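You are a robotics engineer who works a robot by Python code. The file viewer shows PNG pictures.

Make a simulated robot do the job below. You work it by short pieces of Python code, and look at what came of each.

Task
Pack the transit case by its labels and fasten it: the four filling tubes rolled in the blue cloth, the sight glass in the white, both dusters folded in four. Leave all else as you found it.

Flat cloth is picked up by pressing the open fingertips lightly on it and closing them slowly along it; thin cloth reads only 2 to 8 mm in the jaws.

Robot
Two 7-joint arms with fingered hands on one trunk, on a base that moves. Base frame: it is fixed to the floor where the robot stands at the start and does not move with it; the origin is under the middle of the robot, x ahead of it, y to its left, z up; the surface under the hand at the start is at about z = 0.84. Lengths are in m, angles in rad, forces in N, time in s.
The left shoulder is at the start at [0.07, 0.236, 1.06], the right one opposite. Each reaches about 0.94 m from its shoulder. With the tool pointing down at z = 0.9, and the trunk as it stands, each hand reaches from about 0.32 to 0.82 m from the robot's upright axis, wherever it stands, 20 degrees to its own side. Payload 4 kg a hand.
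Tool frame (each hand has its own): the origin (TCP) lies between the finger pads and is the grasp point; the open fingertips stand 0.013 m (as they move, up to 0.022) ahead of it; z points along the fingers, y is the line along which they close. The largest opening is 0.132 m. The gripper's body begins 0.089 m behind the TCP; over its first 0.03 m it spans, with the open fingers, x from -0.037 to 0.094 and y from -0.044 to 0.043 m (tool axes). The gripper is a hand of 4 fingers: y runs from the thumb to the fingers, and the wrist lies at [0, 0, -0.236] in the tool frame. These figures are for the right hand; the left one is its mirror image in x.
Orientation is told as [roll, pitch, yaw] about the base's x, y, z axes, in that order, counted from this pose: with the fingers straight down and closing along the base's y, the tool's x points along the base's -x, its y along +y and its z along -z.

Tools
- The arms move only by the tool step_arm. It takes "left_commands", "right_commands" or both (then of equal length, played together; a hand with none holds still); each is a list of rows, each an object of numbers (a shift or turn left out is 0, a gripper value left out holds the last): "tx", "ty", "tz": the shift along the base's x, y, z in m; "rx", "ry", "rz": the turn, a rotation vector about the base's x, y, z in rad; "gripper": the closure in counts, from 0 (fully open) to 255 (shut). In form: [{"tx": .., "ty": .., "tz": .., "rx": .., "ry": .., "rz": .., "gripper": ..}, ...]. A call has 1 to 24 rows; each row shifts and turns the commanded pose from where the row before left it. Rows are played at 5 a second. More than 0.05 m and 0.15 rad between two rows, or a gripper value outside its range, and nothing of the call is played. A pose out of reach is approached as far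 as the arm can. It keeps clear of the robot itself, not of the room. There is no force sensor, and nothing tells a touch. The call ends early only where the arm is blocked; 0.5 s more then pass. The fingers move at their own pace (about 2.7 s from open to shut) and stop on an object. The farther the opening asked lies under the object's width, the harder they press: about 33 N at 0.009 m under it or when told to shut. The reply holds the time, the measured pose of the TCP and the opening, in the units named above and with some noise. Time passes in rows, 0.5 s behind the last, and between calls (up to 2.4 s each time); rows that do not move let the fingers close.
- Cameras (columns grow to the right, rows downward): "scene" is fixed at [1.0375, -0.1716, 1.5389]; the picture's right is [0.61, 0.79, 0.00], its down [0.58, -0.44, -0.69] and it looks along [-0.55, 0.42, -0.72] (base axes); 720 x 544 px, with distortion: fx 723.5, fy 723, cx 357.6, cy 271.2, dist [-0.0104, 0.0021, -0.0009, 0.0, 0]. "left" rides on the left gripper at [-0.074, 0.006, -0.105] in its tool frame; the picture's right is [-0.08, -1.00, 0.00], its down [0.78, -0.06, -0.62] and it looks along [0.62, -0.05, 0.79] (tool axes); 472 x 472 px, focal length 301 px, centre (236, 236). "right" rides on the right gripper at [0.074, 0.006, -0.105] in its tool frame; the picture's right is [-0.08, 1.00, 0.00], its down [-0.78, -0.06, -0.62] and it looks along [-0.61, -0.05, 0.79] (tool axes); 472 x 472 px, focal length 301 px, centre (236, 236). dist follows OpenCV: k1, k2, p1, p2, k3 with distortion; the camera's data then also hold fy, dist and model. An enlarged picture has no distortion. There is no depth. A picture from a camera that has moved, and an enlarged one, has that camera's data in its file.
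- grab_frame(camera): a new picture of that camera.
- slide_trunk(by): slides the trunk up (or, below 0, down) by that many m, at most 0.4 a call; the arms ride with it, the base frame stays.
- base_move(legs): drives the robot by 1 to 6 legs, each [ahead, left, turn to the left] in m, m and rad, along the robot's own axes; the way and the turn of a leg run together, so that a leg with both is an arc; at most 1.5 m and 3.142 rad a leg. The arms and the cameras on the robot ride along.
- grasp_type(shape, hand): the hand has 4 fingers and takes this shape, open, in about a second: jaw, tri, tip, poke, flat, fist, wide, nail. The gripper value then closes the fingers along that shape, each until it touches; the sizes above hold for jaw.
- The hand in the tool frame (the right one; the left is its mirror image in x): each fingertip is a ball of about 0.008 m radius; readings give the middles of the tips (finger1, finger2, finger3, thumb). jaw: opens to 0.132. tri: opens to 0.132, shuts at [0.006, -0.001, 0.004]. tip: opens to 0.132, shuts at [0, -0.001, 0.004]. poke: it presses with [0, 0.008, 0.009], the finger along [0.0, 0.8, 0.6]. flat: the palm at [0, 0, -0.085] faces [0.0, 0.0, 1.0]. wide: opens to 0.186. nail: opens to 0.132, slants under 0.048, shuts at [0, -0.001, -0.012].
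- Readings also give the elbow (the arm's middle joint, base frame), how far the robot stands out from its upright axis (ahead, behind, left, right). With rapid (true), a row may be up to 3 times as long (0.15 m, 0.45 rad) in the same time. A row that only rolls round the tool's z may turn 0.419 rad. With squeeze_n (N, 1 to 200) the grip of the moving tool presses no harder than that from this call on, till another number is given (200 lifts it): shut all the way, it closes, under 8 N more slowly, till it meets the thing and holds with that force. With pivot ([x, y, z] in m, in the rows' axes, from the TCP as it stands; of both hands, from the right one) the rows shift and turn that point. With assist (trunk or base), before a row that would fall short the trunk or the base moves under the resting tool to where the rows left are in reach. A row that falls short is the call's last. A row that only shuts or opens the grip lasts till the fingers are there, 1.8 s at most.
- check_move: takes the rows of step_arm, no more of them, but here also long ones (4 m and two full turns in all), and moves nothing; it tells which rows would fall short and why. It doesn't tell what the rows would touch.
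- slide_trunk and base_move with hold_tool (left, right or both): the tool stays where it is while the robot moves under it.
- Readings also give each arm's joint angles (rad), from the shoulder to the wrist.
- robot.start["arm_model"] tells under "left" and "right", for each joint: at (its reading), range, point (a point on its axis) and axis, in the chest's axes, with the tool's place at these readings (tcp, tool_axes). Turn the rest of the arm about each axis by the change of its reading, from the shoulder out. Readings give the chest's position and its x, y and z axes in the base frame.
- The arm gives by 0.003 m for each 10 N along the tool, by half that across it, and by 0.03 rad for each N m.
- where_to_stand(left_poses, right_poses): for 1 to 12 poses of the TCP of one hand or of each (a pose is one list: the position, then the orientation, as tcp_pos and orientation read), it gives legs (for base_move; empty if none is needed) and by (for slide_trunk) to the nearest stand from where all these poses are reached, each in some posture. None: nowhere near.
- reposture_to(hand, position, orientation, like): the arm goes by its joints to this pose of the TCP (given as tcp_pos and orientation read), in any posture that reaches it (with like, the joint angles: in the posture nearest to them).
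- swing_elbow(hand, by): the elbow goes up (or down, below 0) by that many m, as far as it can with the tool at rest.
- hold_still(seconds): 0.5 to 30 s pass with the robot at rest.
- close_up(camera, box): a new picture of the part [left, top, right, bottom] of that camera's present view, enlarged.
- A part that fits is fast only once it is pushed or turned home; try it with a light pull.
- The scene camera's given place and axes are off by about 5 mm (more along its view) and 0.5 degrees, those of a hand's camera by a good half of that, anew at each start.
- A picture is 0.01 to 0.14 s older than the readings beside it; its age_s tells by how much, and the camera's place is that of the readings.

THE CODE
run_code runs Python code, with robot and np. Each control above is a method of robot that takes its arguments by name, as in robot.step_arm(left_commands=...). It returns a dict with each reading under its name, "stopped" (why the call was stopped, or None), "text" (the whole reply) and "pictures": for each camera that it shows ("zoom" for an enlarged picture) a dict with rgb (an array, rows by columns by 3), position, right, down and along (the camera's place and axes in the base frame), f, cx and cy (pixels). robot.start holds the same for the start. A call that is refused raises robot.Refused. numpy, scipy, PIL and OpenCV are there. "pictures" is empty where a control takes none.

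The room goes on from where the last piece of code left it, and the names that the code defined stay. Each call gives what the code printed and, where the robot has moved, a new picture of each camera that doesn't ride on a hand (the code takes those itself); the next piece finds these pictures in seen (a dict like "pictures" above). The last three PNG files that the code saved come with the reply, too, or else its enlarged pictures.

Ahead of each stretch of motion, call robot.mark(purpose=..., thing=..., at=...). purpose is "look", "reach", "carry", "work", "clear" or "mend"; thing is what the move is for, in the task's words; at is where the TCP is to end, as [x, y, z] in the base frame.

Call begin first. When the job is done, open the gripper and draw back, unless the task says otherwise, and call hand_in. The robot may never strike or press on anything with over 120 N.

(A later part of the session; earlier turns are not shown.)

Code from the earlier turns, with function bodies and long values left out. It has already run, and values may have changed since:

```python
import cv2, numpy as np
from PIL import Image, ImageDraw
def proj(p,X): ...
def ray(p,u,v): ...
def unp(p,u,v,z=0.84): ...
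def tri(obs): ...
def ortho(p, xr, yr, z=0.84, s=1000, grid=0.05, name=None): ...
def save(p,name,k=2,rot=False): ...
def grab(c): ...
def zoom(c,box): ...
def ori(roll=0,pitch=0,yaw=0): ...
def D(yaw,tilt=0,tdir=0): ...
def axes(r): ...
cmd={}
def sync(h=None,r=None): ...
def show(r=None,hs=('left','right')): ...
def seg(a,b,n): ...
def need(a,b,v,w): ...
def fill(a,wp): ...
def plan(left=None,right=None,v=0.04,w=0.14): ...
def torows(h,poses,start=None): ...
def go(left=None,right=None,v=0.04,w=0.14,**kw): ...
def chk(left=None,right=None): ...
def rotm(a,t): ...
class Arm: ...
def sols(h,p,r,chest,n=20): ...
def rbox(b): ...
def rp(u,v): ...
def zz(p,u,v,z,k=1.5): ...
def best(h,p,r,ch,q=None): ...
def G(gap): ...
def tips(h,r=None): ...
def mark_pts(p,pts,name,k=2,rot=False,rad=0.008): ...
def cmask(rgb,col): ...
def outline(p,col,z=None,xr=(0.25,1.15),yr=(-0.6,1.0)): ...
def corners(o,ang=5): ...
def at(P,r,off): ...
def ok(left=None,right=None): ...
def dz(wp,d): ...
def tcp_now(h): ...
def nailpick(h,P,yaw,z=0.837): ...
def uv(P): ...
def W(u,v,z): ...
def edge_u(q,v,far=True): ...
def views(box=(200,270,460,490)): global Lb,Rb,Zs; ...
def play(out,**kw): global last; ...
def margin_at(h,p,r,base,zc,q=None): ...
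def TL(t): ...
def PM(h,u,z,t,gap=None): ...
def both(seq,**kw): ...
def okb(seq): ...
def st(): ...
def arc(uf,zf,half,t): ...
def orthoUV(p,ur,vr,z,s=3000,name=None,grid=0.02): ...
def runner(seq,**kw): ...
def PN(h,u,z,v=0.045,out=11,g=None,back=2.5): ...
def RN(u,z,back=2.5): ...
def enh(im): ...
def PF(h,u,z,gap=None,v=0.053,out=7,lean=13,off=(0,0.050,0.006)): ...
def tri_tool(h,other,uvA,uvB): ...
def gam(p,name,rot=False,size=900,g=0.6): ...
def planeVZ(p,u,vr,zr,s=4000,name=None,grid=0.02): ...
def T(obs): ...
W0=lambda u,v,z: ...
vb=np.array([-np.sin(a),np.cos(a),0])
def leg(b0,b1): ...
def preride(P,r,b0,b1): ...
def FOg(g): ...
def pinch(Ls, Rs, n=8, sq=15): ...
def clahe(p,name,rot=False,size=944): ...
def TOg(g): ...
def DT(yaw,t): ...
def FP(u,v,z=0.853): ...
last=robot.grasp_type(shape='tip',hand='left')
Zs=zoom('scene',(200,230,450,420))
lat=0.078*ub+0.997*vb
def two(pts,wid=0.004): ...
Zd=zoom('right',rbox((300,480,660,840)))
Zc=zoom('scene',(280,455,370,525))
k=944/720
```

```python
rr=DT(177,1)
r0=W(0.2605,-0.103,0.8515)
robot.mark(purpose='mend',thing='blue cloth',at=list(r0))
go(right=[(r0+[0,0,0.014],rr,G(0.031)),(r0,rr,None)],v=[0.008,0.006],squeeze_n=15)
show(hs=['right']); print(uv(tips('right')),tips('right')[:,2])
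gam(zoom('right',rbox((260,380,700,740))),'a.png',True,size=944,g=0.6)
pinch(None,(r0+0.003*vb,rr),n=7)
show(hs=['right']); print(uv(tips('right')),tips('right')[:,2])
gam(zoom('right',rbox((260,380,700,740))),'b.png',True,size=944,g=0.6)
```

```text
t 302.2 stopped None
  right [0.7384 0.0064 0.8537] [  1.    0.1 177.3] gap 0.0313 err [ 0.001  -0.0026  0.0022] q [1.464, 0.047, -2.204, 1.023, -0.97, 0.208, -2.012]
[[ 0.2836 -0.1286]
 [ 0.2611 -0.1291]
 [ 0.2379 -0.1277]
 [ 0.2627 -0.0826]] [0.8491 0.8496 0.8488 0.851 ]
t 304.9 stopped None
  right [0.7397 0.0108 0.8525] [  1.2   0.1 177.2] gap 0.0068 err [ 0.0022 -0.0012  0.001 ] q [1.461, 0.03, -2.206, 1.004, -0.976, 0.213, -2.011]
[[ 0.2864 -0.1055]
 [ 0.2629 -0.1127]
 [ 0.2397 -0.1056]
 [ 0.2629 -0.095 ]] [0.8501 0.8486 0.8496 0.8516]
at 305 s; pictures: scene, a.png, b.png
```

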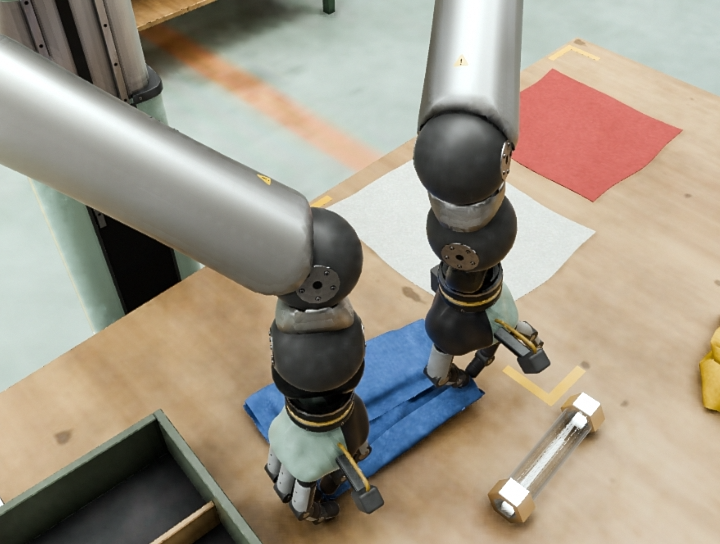

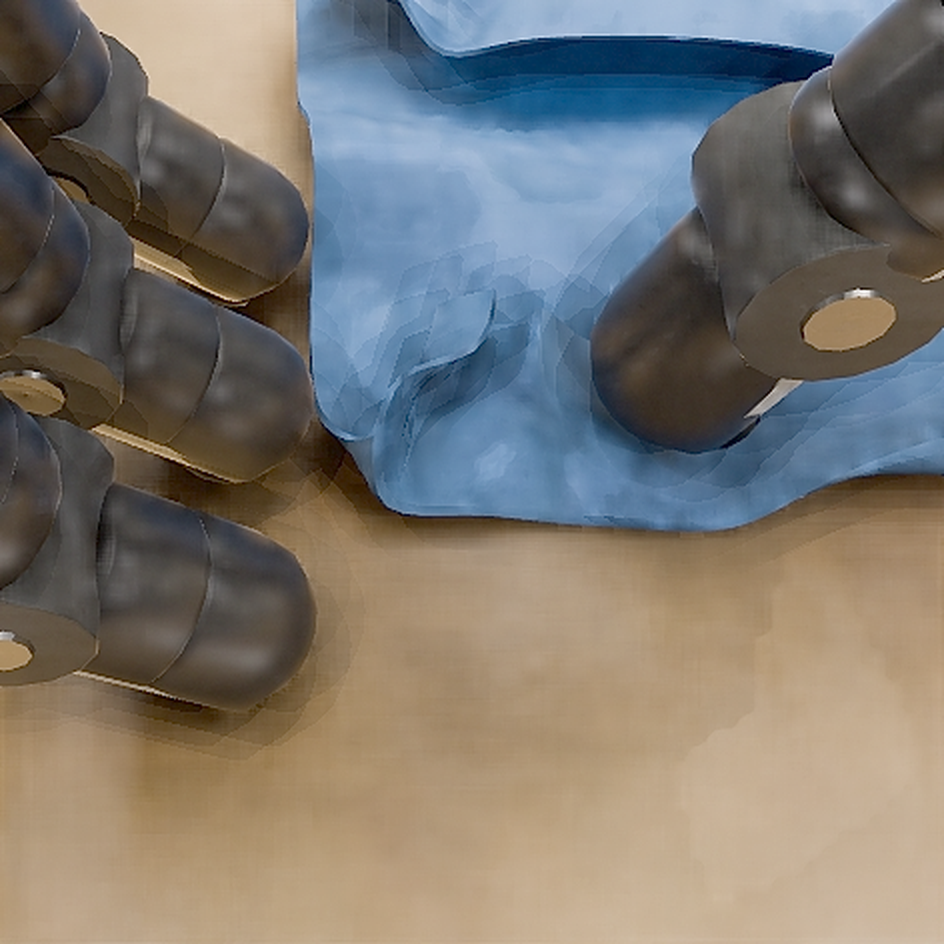

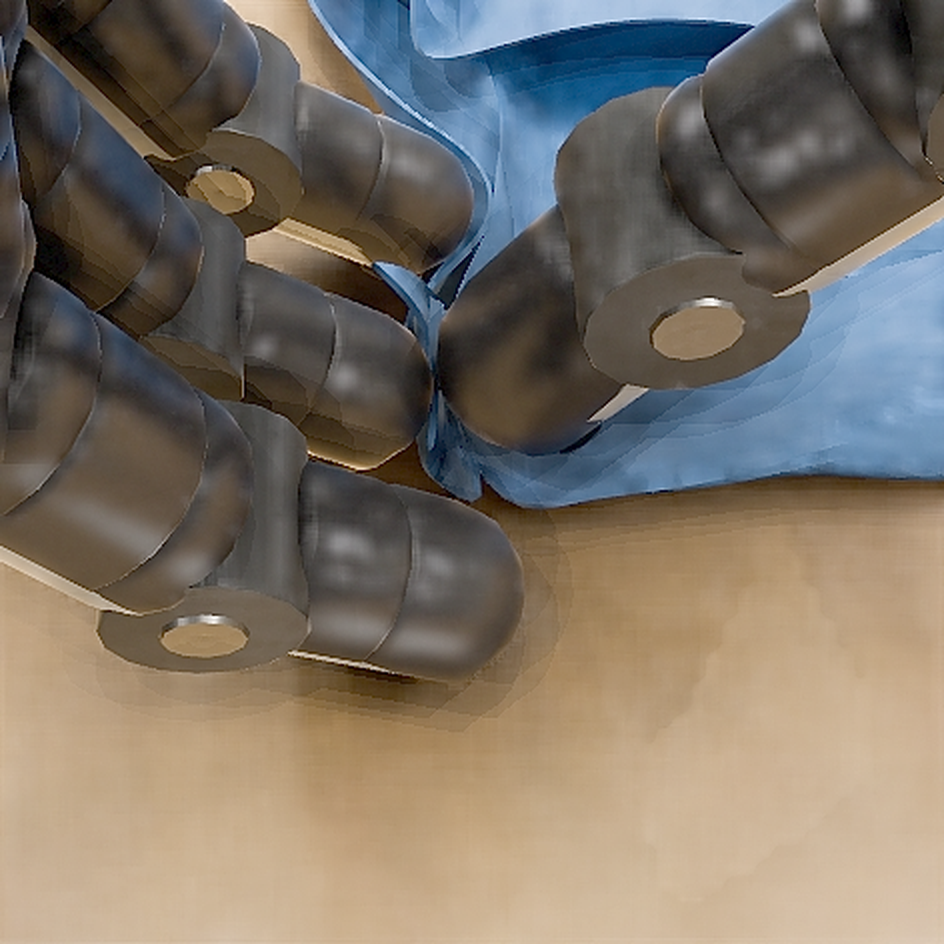

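```python
Lb=grab('left'); save(Lb,'l.png',rot=True)
gam(zoom('scene',(400,330,510,430)),'b.png',size=944,g=0.7); show()
```

```text
t 304.9 stopped None
  left [0.7404 0.2096 0.8844] [ 7.2 -0.1 -3.1] gap 0.0037 err [ 0.004  -0.0008 -0.001 ] q [1.517, 0.166, -2.143, 1.138, -1.115, 0.108, -2.175]
  right [0.7397 0.0108 0.8525] [  1.2   0.1 177.2] gap 0.0068 err [ 0.0022 -0.0012  0.001 ] q [1.461, 0.03, -2.206, 1.004, -0.976, 0.213, -2.011]
at 305 s; pictures: l.png, b.png
```

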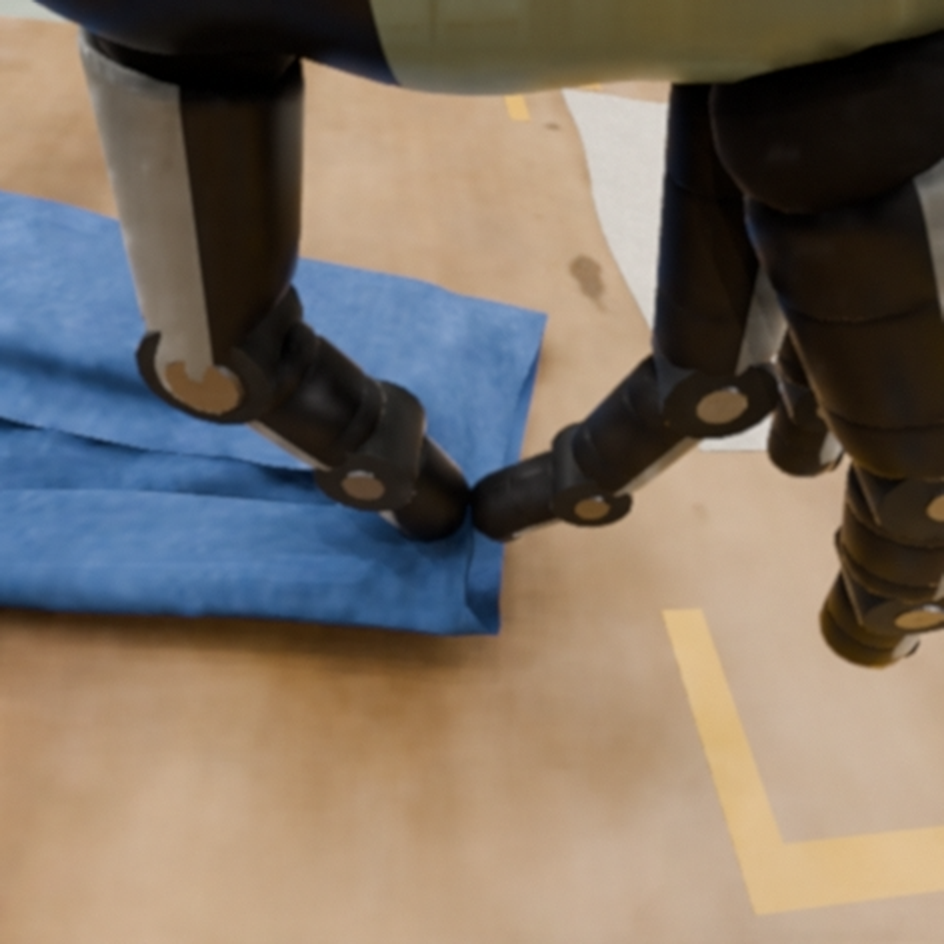

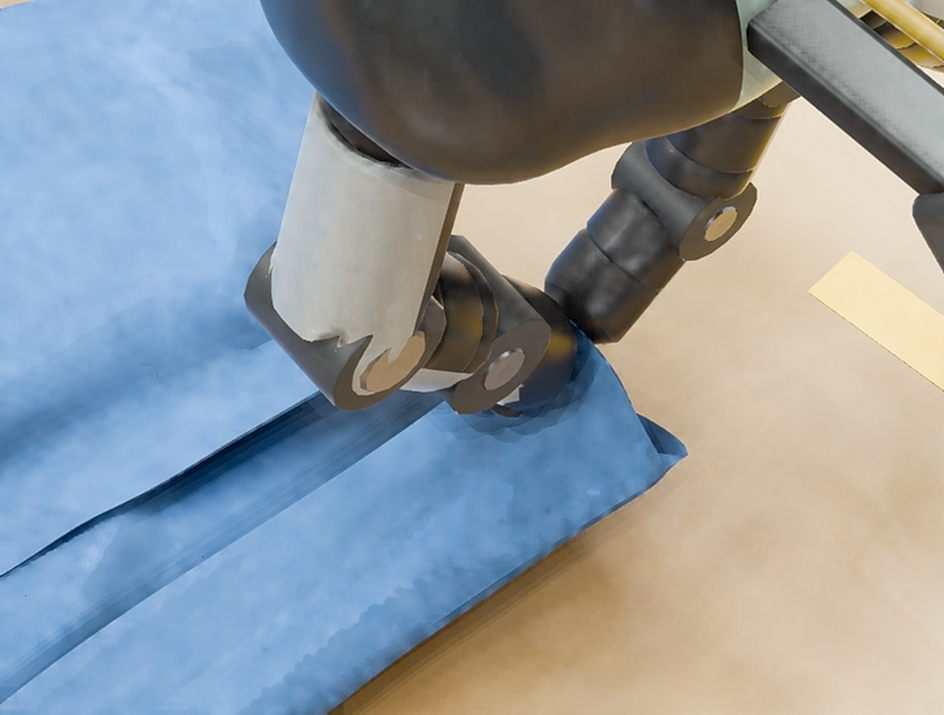

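```python
wl=[(W(0.250,0.099,0.895),None,None),(W(0.228,0.102,0.907),DT(-3,3),None),(W(0.188,0.106,0.906),None,None),(W(0.148,0.110,0.887),None,None)]
wr=[(W(0.250,-0.102,0.876),None,None),(W(0.217,-0.102,0.897),None,None),(W(0.180,-0.100,0.898),None,None),(W(0.149,-0.098,0.887),None,None)]
robot.mark(purpose='work',thing='blue cloth',at=list(wl[-1][0]))
go(left=wl,right=wr,v=0.009)
show(); views((200,250,500,500))
```

```text
t 309.1 stopped None
  left [0.6325 0.2244 0.8872] [ 3.2 -0.1 -3.1] gap 0.0037 err [ 0.002  -0.0005  0.0002] q [1.534, 0.431, -2.094, 1.677, -1.086, -0.113, -1.963]
  right [0.6292 0.018  0.886 ] [  1.    0.1 177.3] gap 0.0014 err [ 0.0031  0.0011 -0.001 ] q [1.543, 0.211, -2.11, 1.592, -1.044, -0.045, -1.712]
at 309 s; pictures: scene, r.png, l.png, z.png
```

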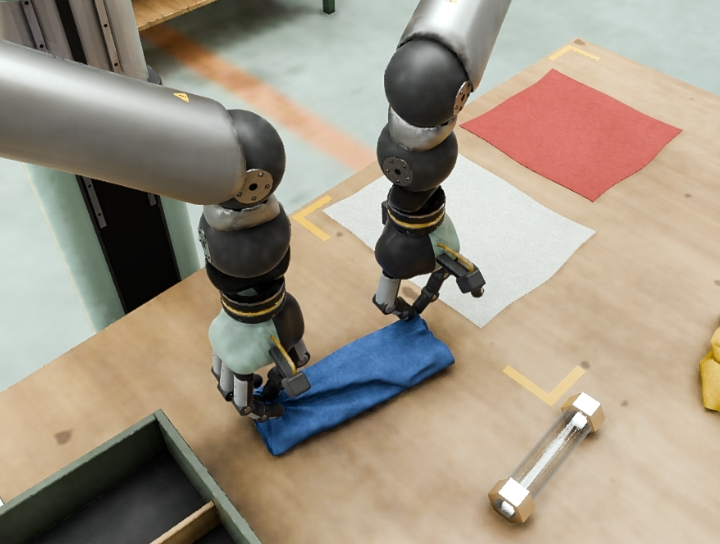

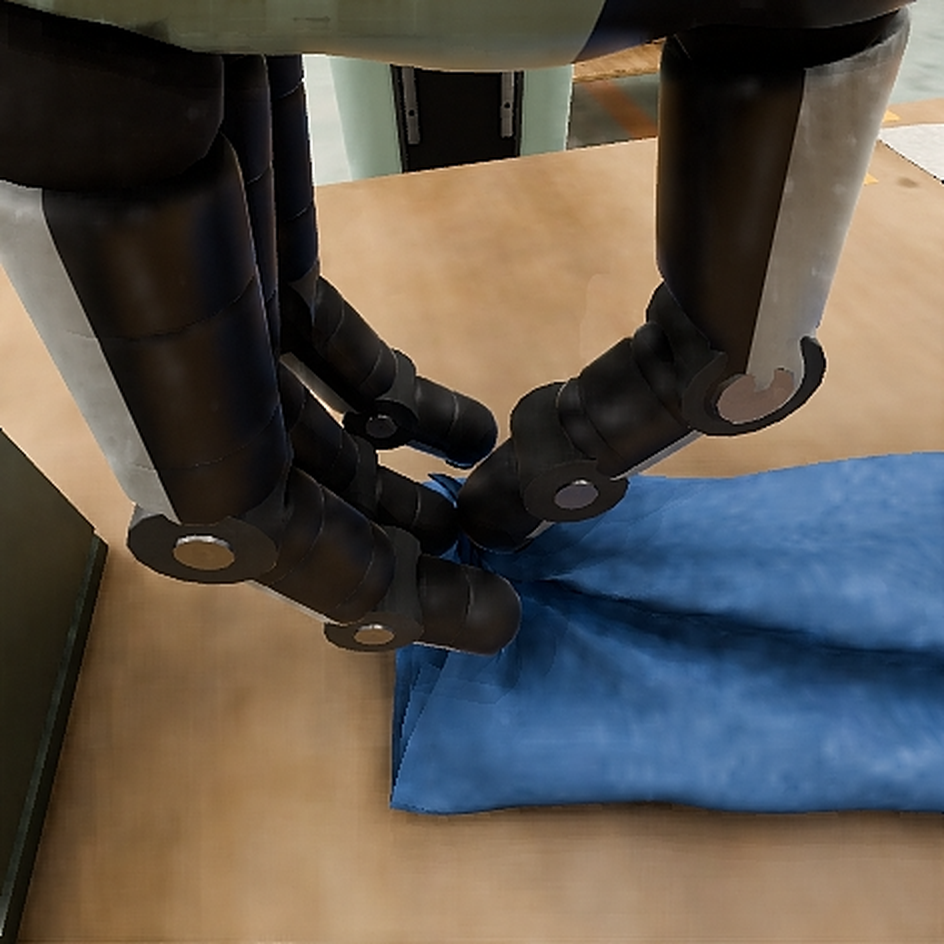

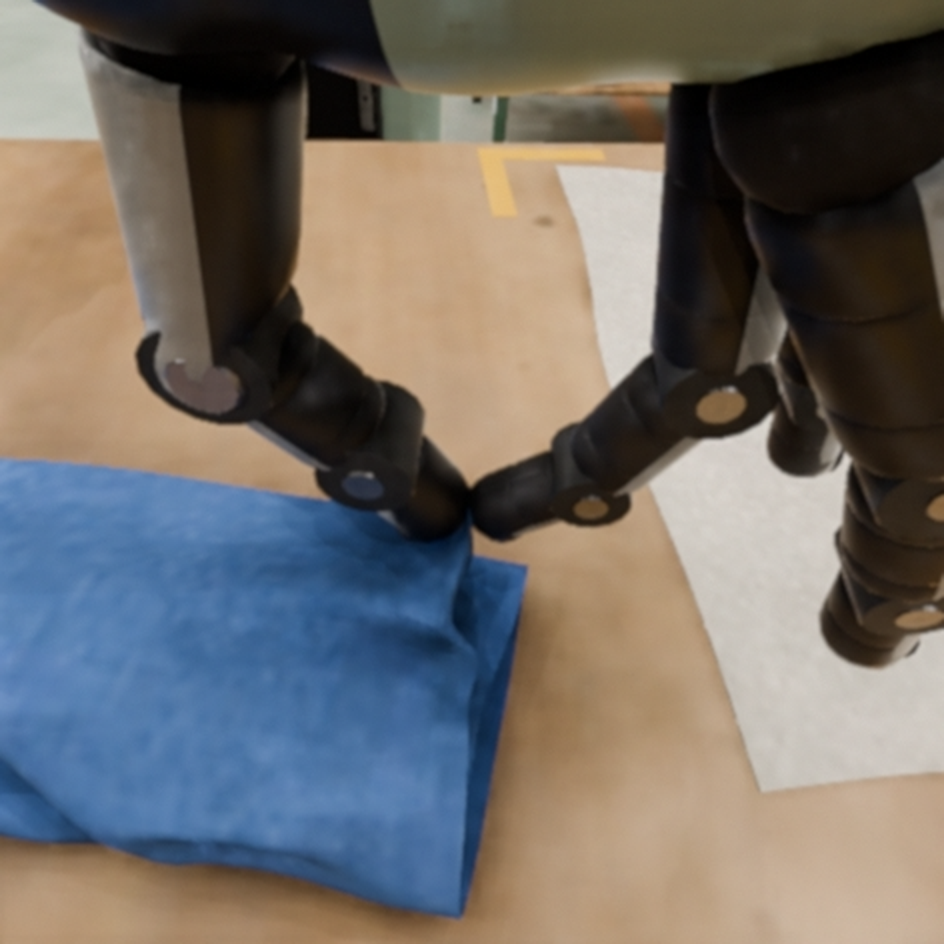

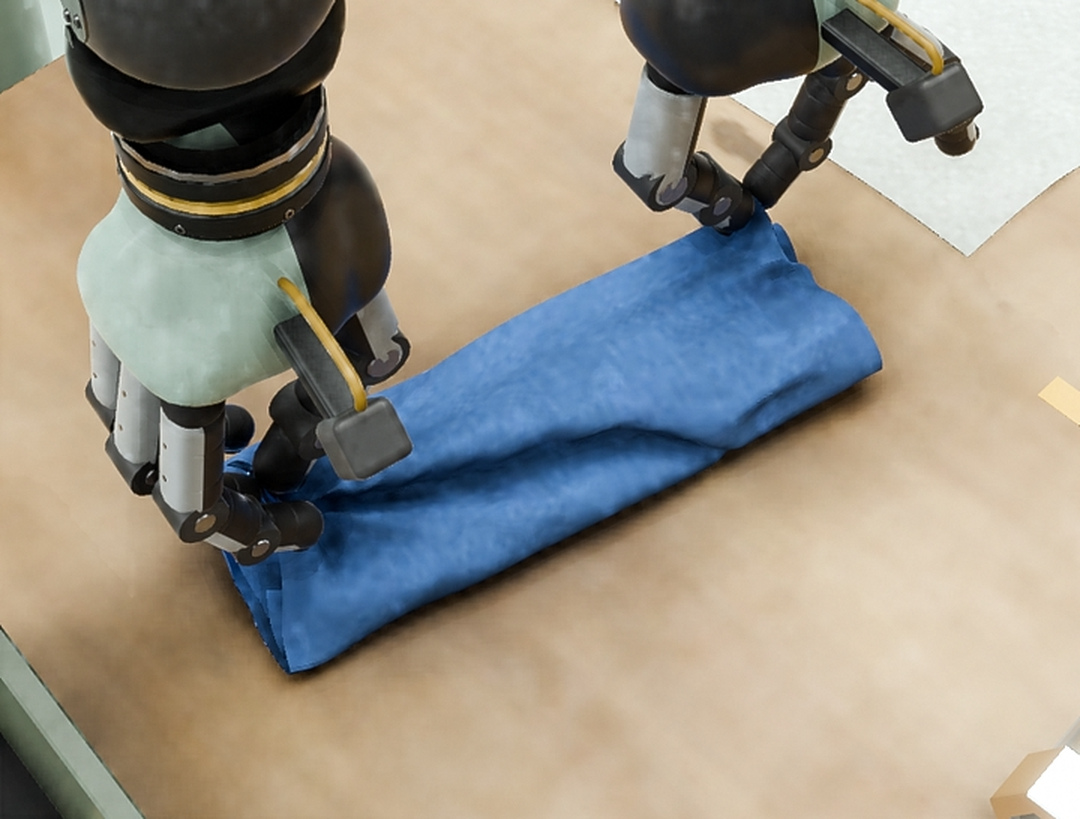

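```python
print([uv(zz(Zs,*p_,0.85)).round(3) for p_ in [(300,670),(560,540),(880,368)]])
wl=[(W(0.131,0.113,0.878),None,None)]; wr=[(W(0.134,-0.100,0.880),None,None)]
go(left=wl,right=wr,v=0.006)
robot.mark(purpose='clear',thing='blue cloth',at=list(W(0.16,0.13,0.91)))
go(left=[(cmd['left'][0]+0.008*lat,None,G(0.026))],right=[(cmd['right'][0]-0.008*lat,None,G(0.026))],v=0.002,squeeze_n=20)
go(left=[(cmd['left'][0]+[0,0,0.03],None,None)],right=[(cmd['right'][0]+[0,0,0.03],None,None)],v=0.012)
show(); views((200,250,500,500))
```

```text
[array([ 0.201, -0.118]), array([ 0.211, -0.022]), array([0.22 , 0.113])]
t 313.1 stopped None
  left [0.615  0.237  0.9072] [ 3.2  0.  -3.2] gap 0.0251 err [ 0.0006  0.0007 -0.0008] q [1.595, 0.487, -2.107, 1.794, -1.107, -0.113, -1.916]
  right [0.6101 0.0069 0.9087] [  1.3  -0.1 177.3] gap 0.024 err [-0.0001 -0.0005 -0.0013] q [1.604, 0.257, -2.11, 1.716, -1.063, -0.049, -1.649]
at 313 s; pictures: scene, r.png, l.png, z.png
```

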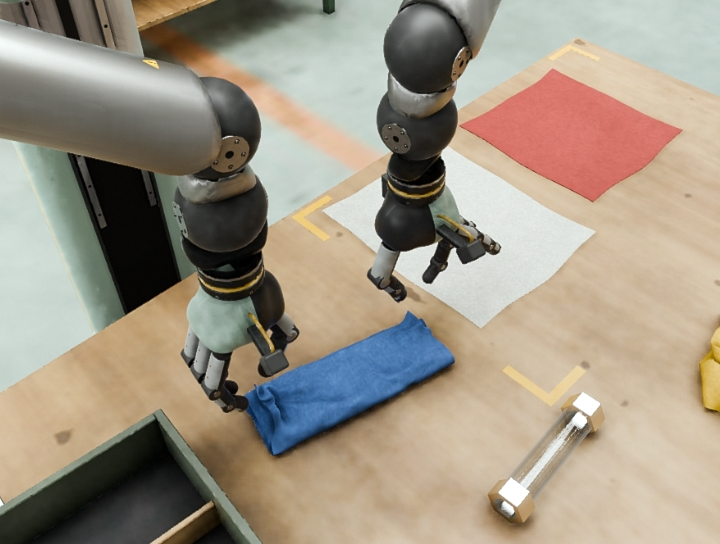

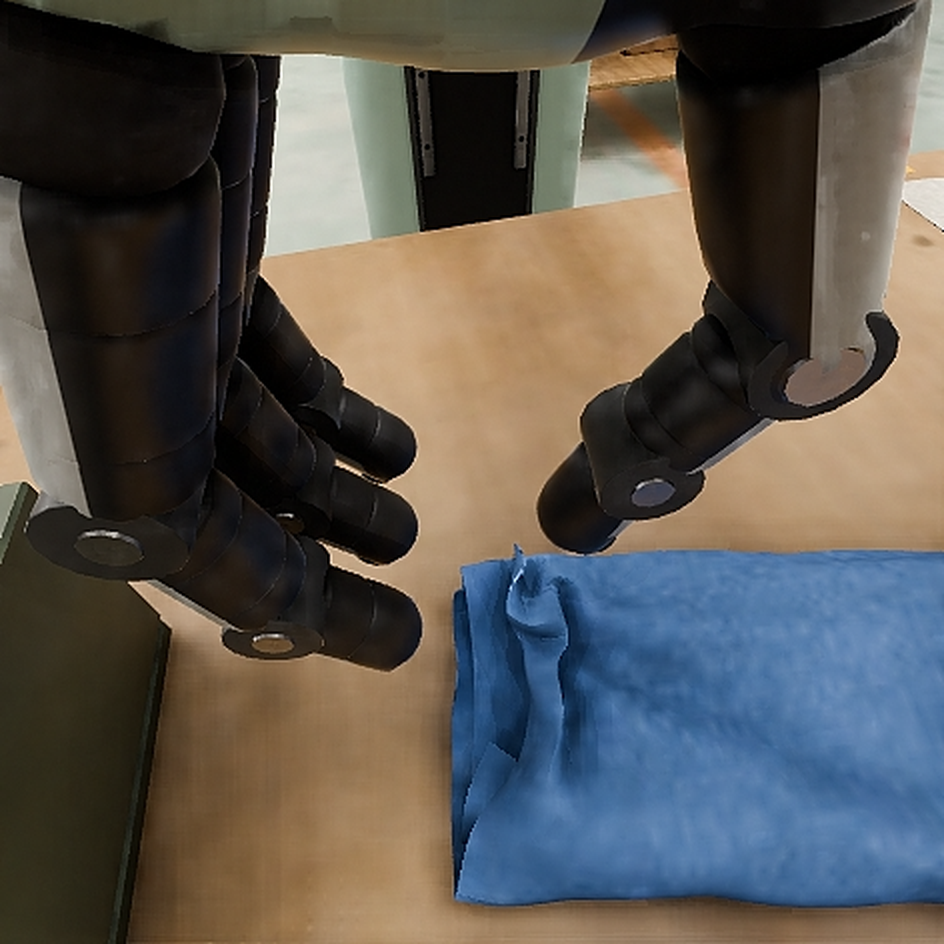

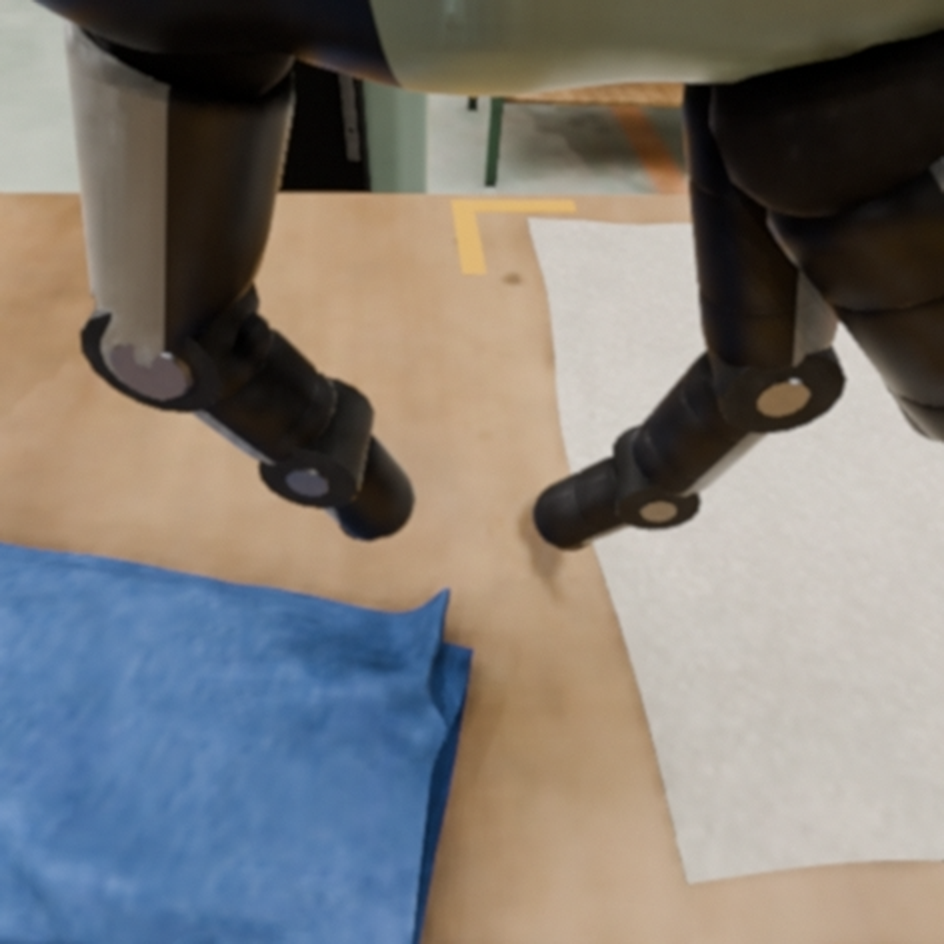

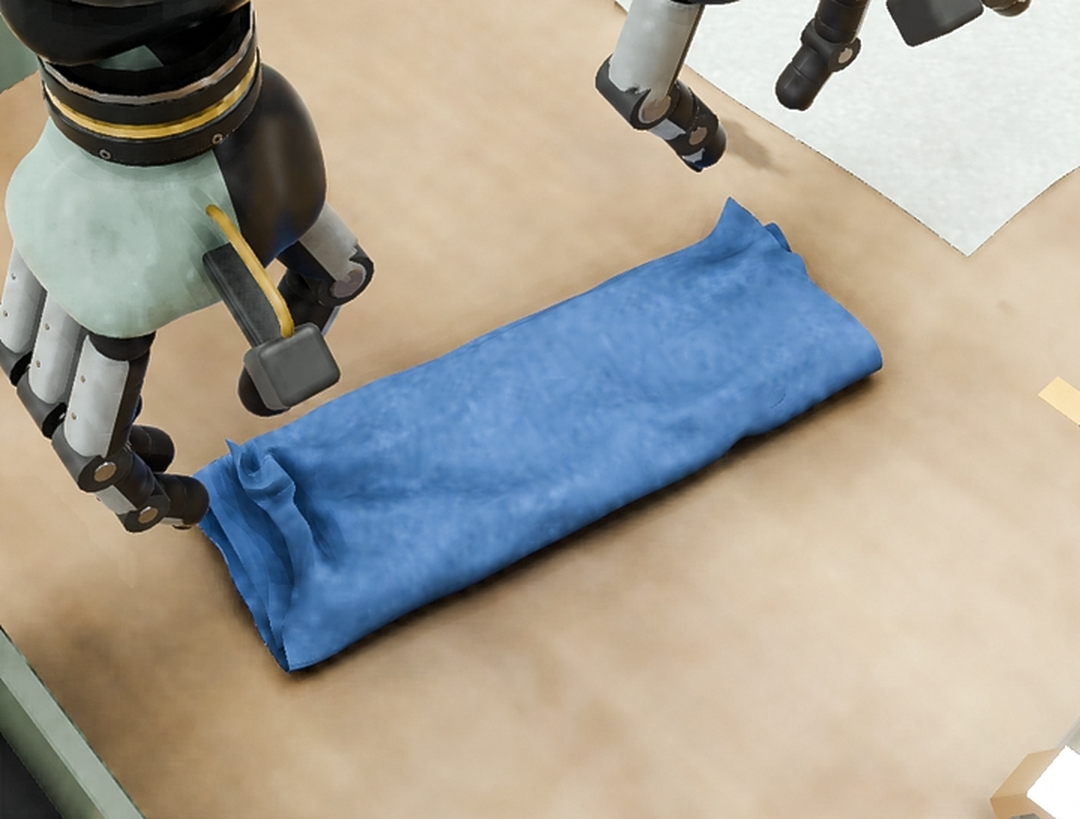

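```python
Zk=zoom('scene',(0,390,280,544)); gam(Zk,'a.png',size=1440,g=0.7); print(Zk['rgb'].shape)
orthoUV(Zs,(0.09,0.25),(-0.15,0.15),0.855,s=3500,name='b.png',grid=0.01)
def toolplane(p,h,x0,yr=(-0.09,0.09),zr=(-0.09,0.025),s=5000,name=None,grid=0.01):
    P0=np.array(last[h+'_tcp_pos']); A=axes(ori(*last[h+'_orientation']))
    H=int((zr[1]-zr[0])*s);Wd=int((yr[1]-yr[0])*s)
    zs=zr[0]+(np.arange(H)+.5)/s; ys=yr[1]-(np.arange(Wd)+.5)/s
    X=P0+x0*A[:,0]+ys[None,:,None]*A[:,1]+zs[:,None,None]*A[:,2]
    m=proj(p,X).astype(np.float32); im=cv2.remap(p['rgb'],m[...,0]-0.5,m[...,1]-0.5,cv2.INTER_CUBIC)
    im=np.clip((im/255.)**0.6*255,0,255).astype(np.uint8); ov=im.copy()
    Z=np.arange(np.ceil(zr[0]/grid),np.floor(zr[1]/grid)+1)*grid; Y=np.arange(np.ceil(yr[0]/grid),np.floor(yr[1]/grid)+1)*grid
    for x in Z: r=int((x-zr[0])*s); cv2.line(ov,(0,r),(Wd,r),(0,255,0),1)
    for y in Y: c=int((yr[1]-y)*s); cv2.line(ov,(c,0),(c,H),(0,255,0),1)
    im=cv2.addWeighted(ov,0.3,im,0.7,0)
    for x in Z: cv2.putText(im,'%.2f'%x,(2,int((x-zr[0])*s)-2),0,0.42,(255,0,255),1)
    for y in Y: cv2.putText(im,'%.2f'%y,(int((yr[1]-y)*s)+2,12),0,0.42,(255,0,255),1)
    if name: Image.fromarray(im).save(name)
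toolplane(Lb,'left',-0.003,name='c.png')
```

```text
(546, 720, 3)
at 313 s; pictures: a.png, b.png, c.png
```

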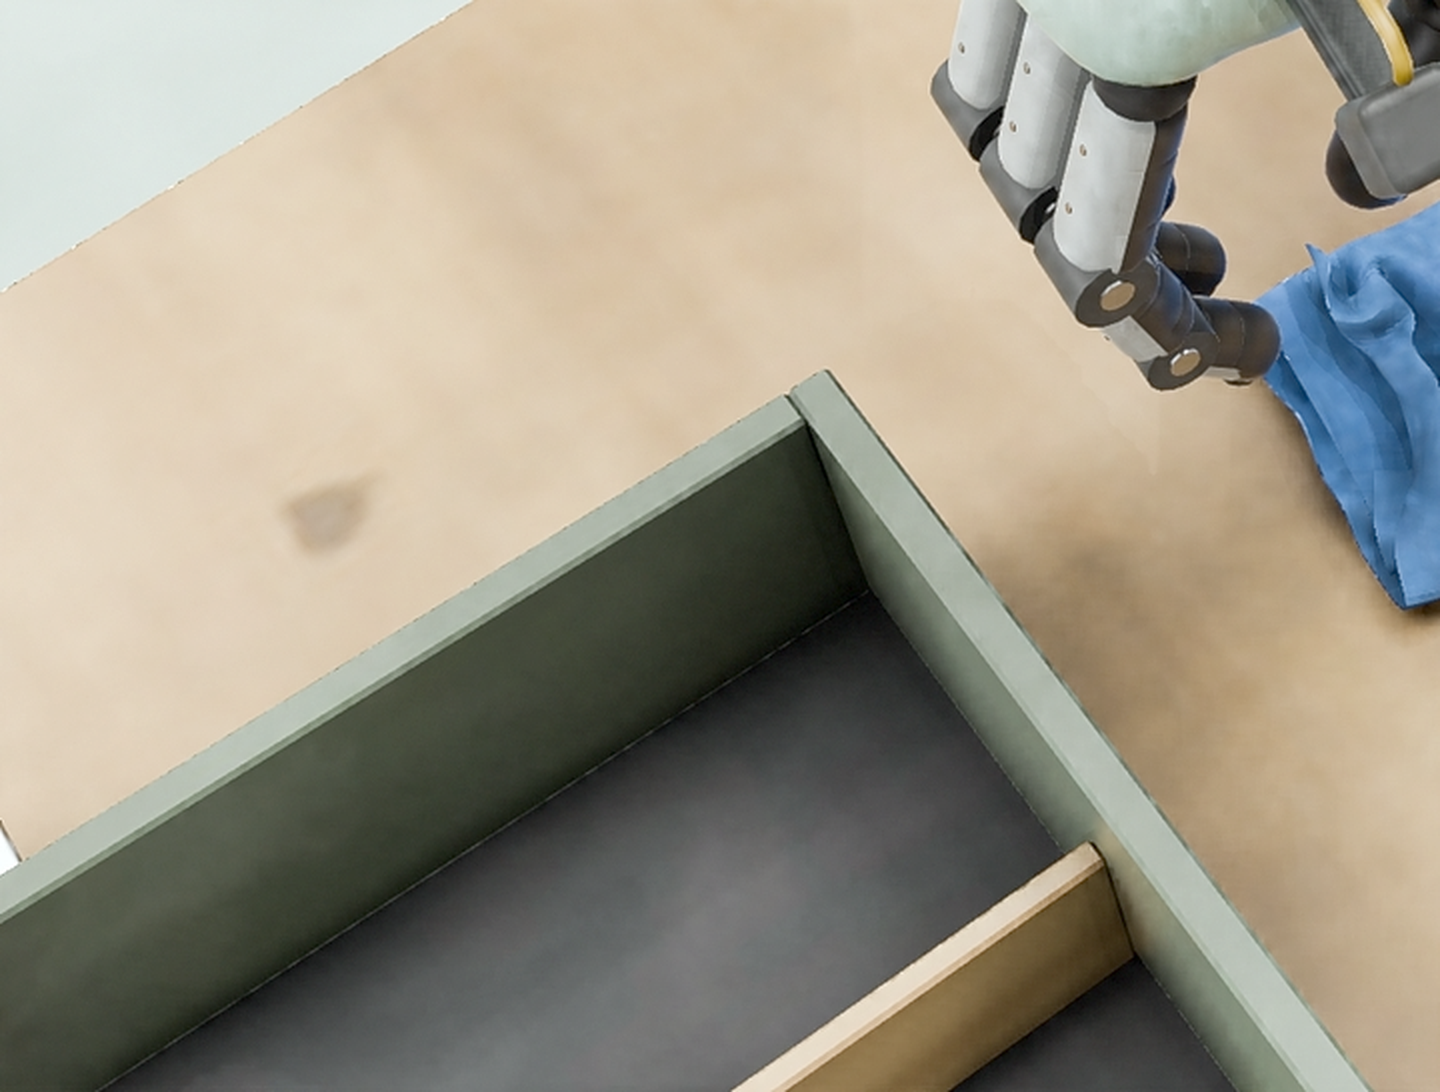

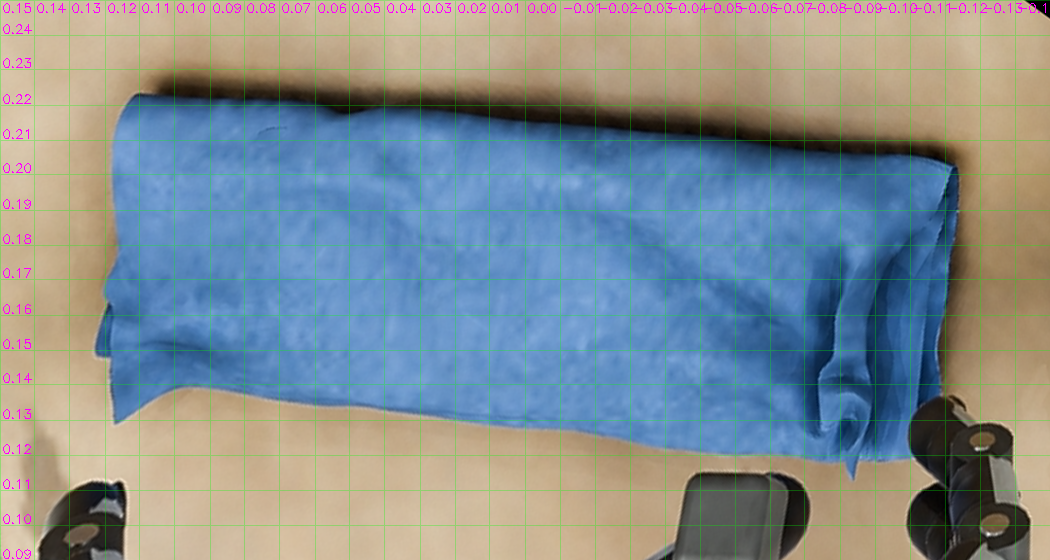

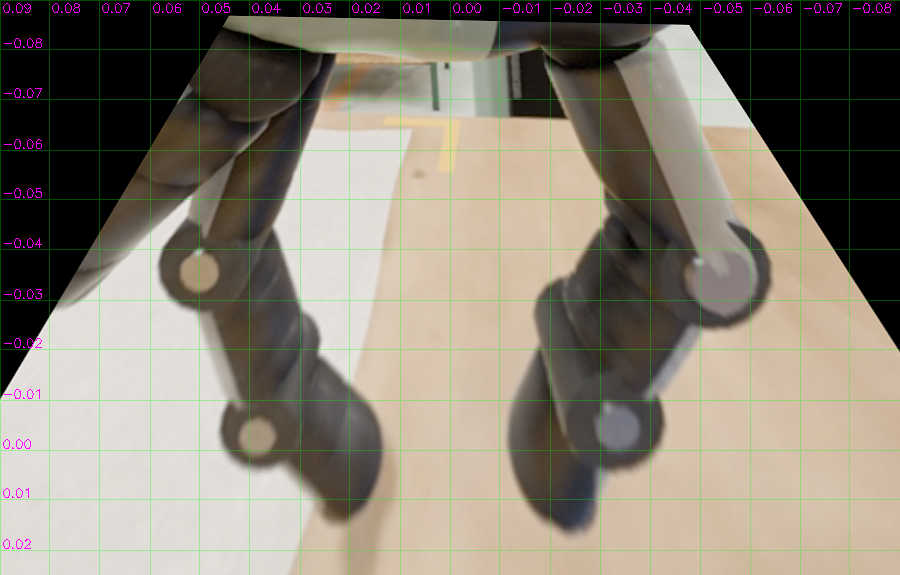

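```python
def zk(u,v): return (u/2,v/2)
def vert(p,P,u,v):
    d=ray(p,u,v); c=p['position']; t=((P[:2]-c[:2])@d[:2])/(d[:2]@d[:2]); return c+t*d
def onplane(p,u,v,P,n):
    d=ray(p,u,v); c=p['position']; return c+d*((P-c)@n)/(d@n)
Co=unp(Zk,*zk(828,370),0.913); Ci=unp(Zk,*zk(806,424),0.912); print('outer',Co,'inner',Ci)
print('floor',vert(Zk,Ci,*zk(869,590)))
Fi=unp(Zk,*zk(0,922),0.912); Li=unp(Zk,*zk(1310,1092),0.912); print(Fi,Li,np.degrees(np.arctan2(*(Li-Ci)[[1,0]])),np.degrees(np.arctan2(*(Ci-Fi)[[1,0]])))
d_=(Li-Ci)/np.linalg.norm(Li-Ci); n_=np.cross([0,0,1],d_)
for px in [(1088,842),(1104,862),(1137,956)]: print(onplane(Zk,*zk(*px),Ci,n_))
```

```text
outer [ 0.596  -0.0853  0.913 ] inner [ 0.6039 -0.0942  0.912 ]
floor [ 0.6039 -0.094   0.848 ]
[ 0.61   -0.2536  0.912 ] [ 0.7765 -0.0857  0.912 ] 2.830322780775059 92.20866328337821
[ 0.6979 -0.0896  0.8815]
[ 0.7037 -0.0893  0.8825]
[ 0.7057 -0.0892  0.8457]
at 313 s; pictures: none, as the robot has not moved
```

```python
def TH_(g): return [0,-g/2-0.009,0.003]
tl=W(0.177,0.083,0.8745); tr=W(0.162,-0.068,0.8745)
rl=DT(-6,-21); rr=DT(174,-21)
l0=at(tl,rl,TH_(0.038)); r0=at(tr,rr,TH_(0.038))
print(l0,r0, uv(l0+axes(rl)@FOg(0.038)),(l0+axes(rl)@FOg(0.038))[2], uv(r0+axes(rr)@FOg(0.038)))
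robot.mark(purpose='reach',thing='tubes in the blue cloth',at=list(l0))
last=robot.grasp_type(shape='jaw',hand='left'); cmd['left'][2]=0
wl=[(l0+[0,0,0.022],rl,G(0.038))]; wr=[(r0+[0,0,0.022],rr,G(0.038))]
print(ok(wl+[(l0,rl,None)],wr+[(r0,rr,None)]))
go(left=wl,right=wr,v=0.006,w=0.06,squeeze_n=20)
show(); print(uv(tips('left')),tips('left')[:,2]); print(uv(tips('right')),tips('right')[:,2])
views((200,250,500,500))
```

```text
[0.6616 0.2242 0.8673] [0.637  0.0195 0.8673] [0.181  0.1335] 0.8529226019220142 [ 0.158  -0.1185]
True
t 316.3 stopped None
  left [0.6652 0.2256 0.8896] [-20.8   0.1  -5.8] gap 0.0419 err [0.0036 0.0014 0.0003] q [1.478, 0.672, -2.051, 1.581, -0.771, 0.175, -2.328]
  right [0.638  0.0196 0.8856] [-21.    0.1 173.9] gap 0.0352 err [ 0.001   0.0001 -0.0037] q [1.475, 0.531, -2.075, 1.717, -0.681, -0.047, -1.904]
[[0.2074 0.1351]
 [0.1841 0.1368]
 [0.1616 0.1388]
 [0.1797 0.0799]] [0.876  0.8746 0.8743 0.8969]
[[ 0.1825 -0.1189]
 [ 0.159  -0.1185]
 [ 0.1364 -0.1151]
 [ 0.1634 -0.0674]] [0.871  0.8715 0.8706 0.8917]
at 316 s; pictures: scene, r.png, l.png, z.png
```

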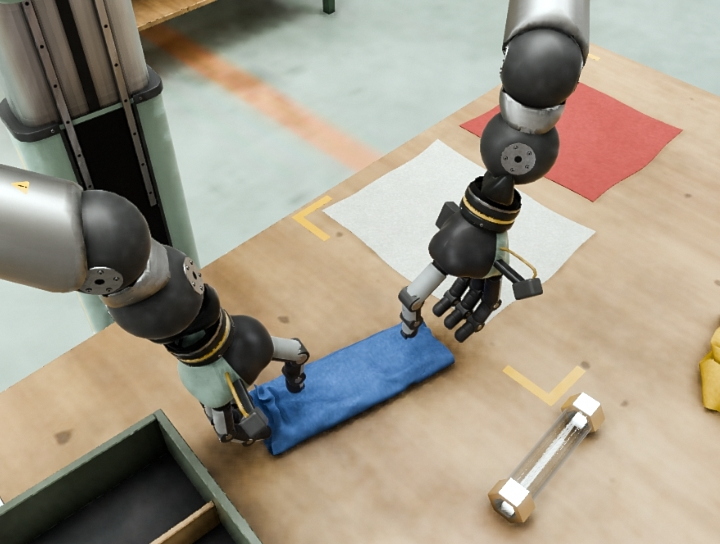

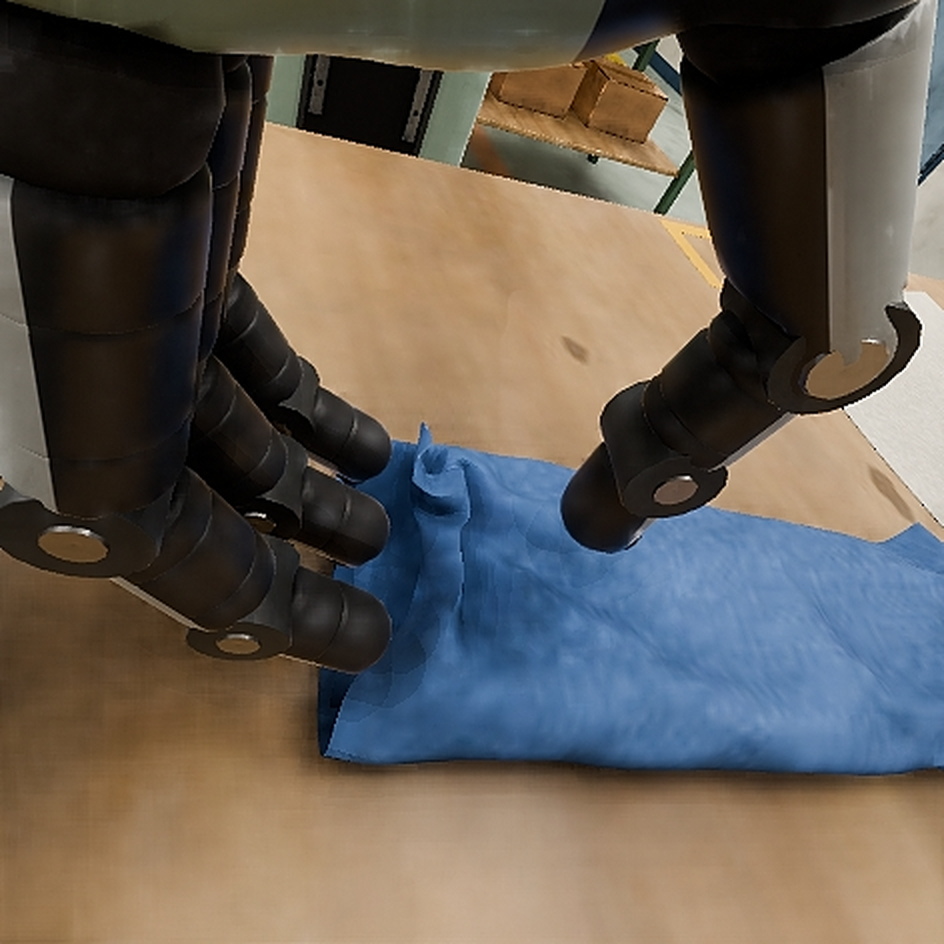

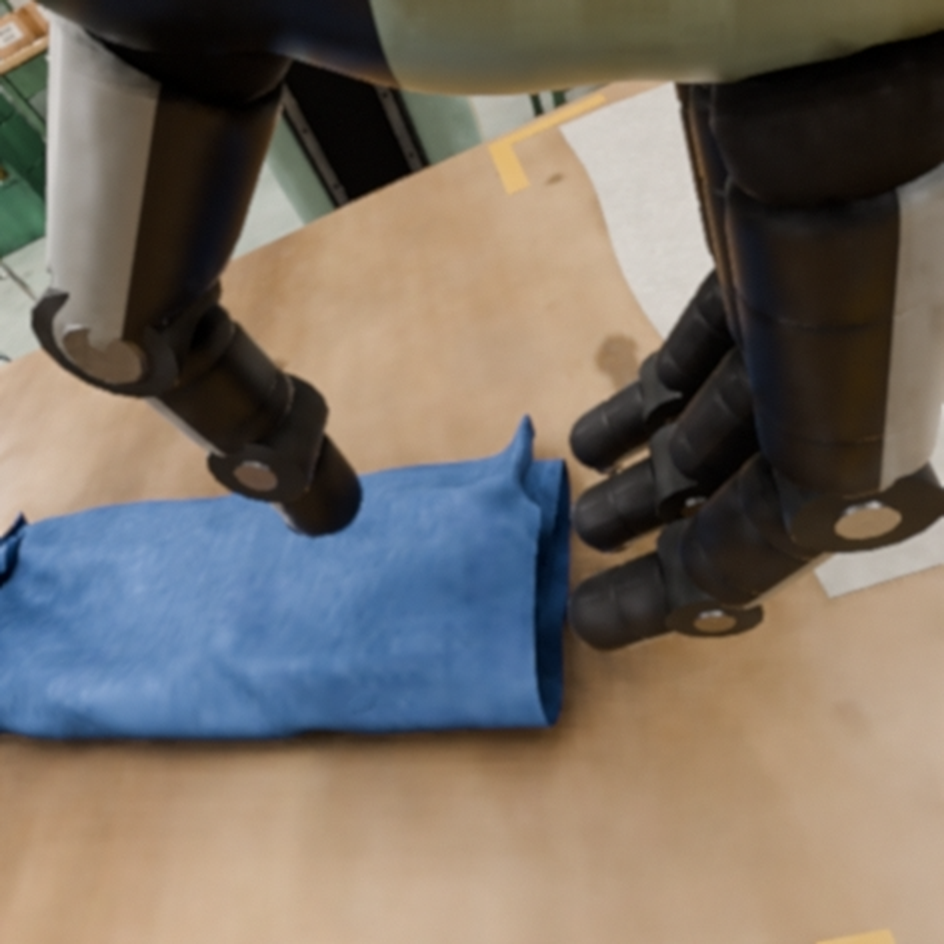

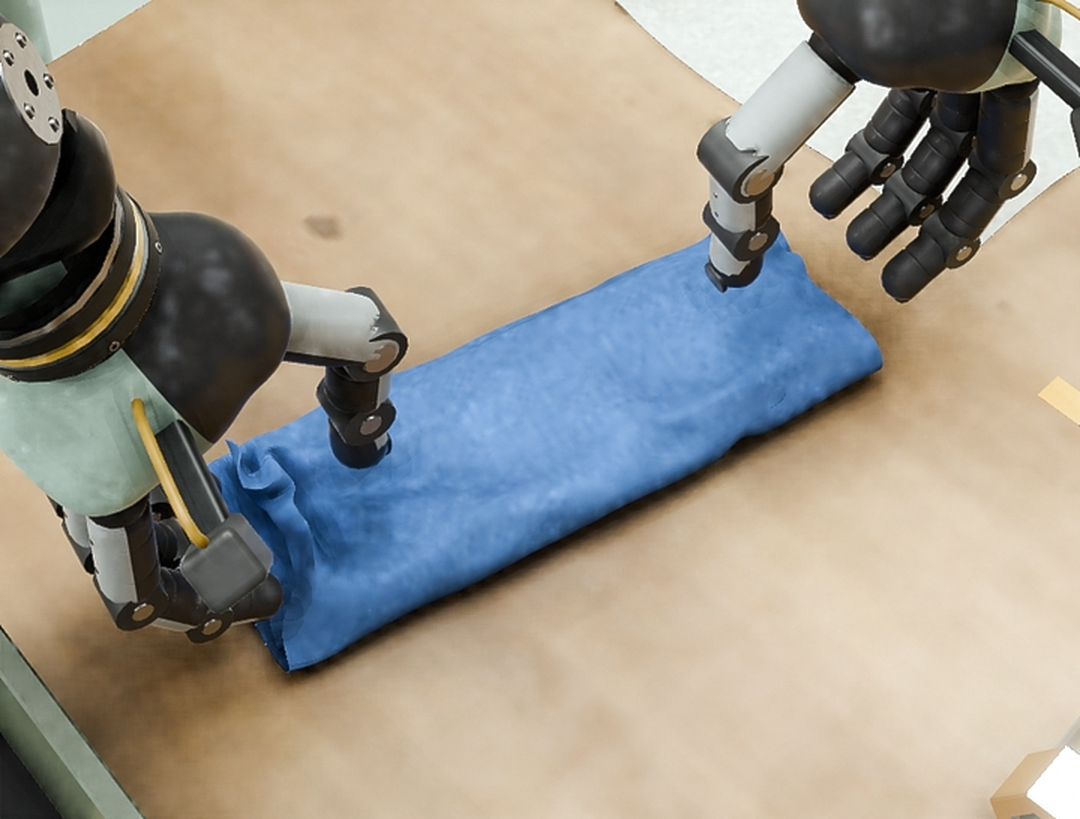

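```python
eL=np.array([0.0033,0.0008,0.0005]); eR=np.array([0.001,0,-0.003])
def EP(h,tilt,gap,dz=0,dv=0):
    r=DT(-6 if h=='left' else 174,tilt); t=(tl if h=='left' else tr)+[0,0,dz]+dv*lat*(1 if h=='left' else -1)
    return (at(t,r,TH_(gap))-(eL if h=='left' else eR),r,G(gap))
tl=W(0.177,0.0825,0.8725); tr=W(0.162,-0.068,0.8725)
go(left=[EP('left',-22.5,0.038)],right=[EP('right',-22.5,0.038)],v=0.007)
show(); print(uv(tips('left')),tips('left')[:,2]); print(uv(tips('right')),tips('right')[:,2])
gam(zoom('left',rbox((230,330,730,750))),'a.png',True,size=944,g=0.6)
gam(zoom('right',rbox((230,330,730,750))),'b.png',True,size=944,g=0.6)
```

```text
t 317.6 stopped None
  left [0.6601 0.2212 0.863 ] [-22.2  -0.2  -5.8] gap 0.0379 err [ 0.0018 -0.0015 -0.0011] q [1.421, 0.665, -2.056, 1.543, -0.716, 0.173, -2.361]
  right [0.6376 0.019  0.8673] [-22.3   0.  173.9] gap 0.0353 err [ 0.0016 -0.0007 -0.0003] q [1.431, 0.534, -2.086, 1.682, -0.63, -0.047, -1.948]
[[0.2025 0.1278]
 [0.1793 0.1293]
 [0.1563 0.1315]
 [0.1748 0.0799]] [0.8472 0.8489 0.8481 0.8699]
[[ 0.1822 -0.1191]
 [ 0.1586 -0.1187]
 [ 0.136  -0.1154]
 [ 0.163  -0.0682]] [0.8521 0.8526 0.8518 0.8741]
at 318 s; pictures: scene, a.png, b.png
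```

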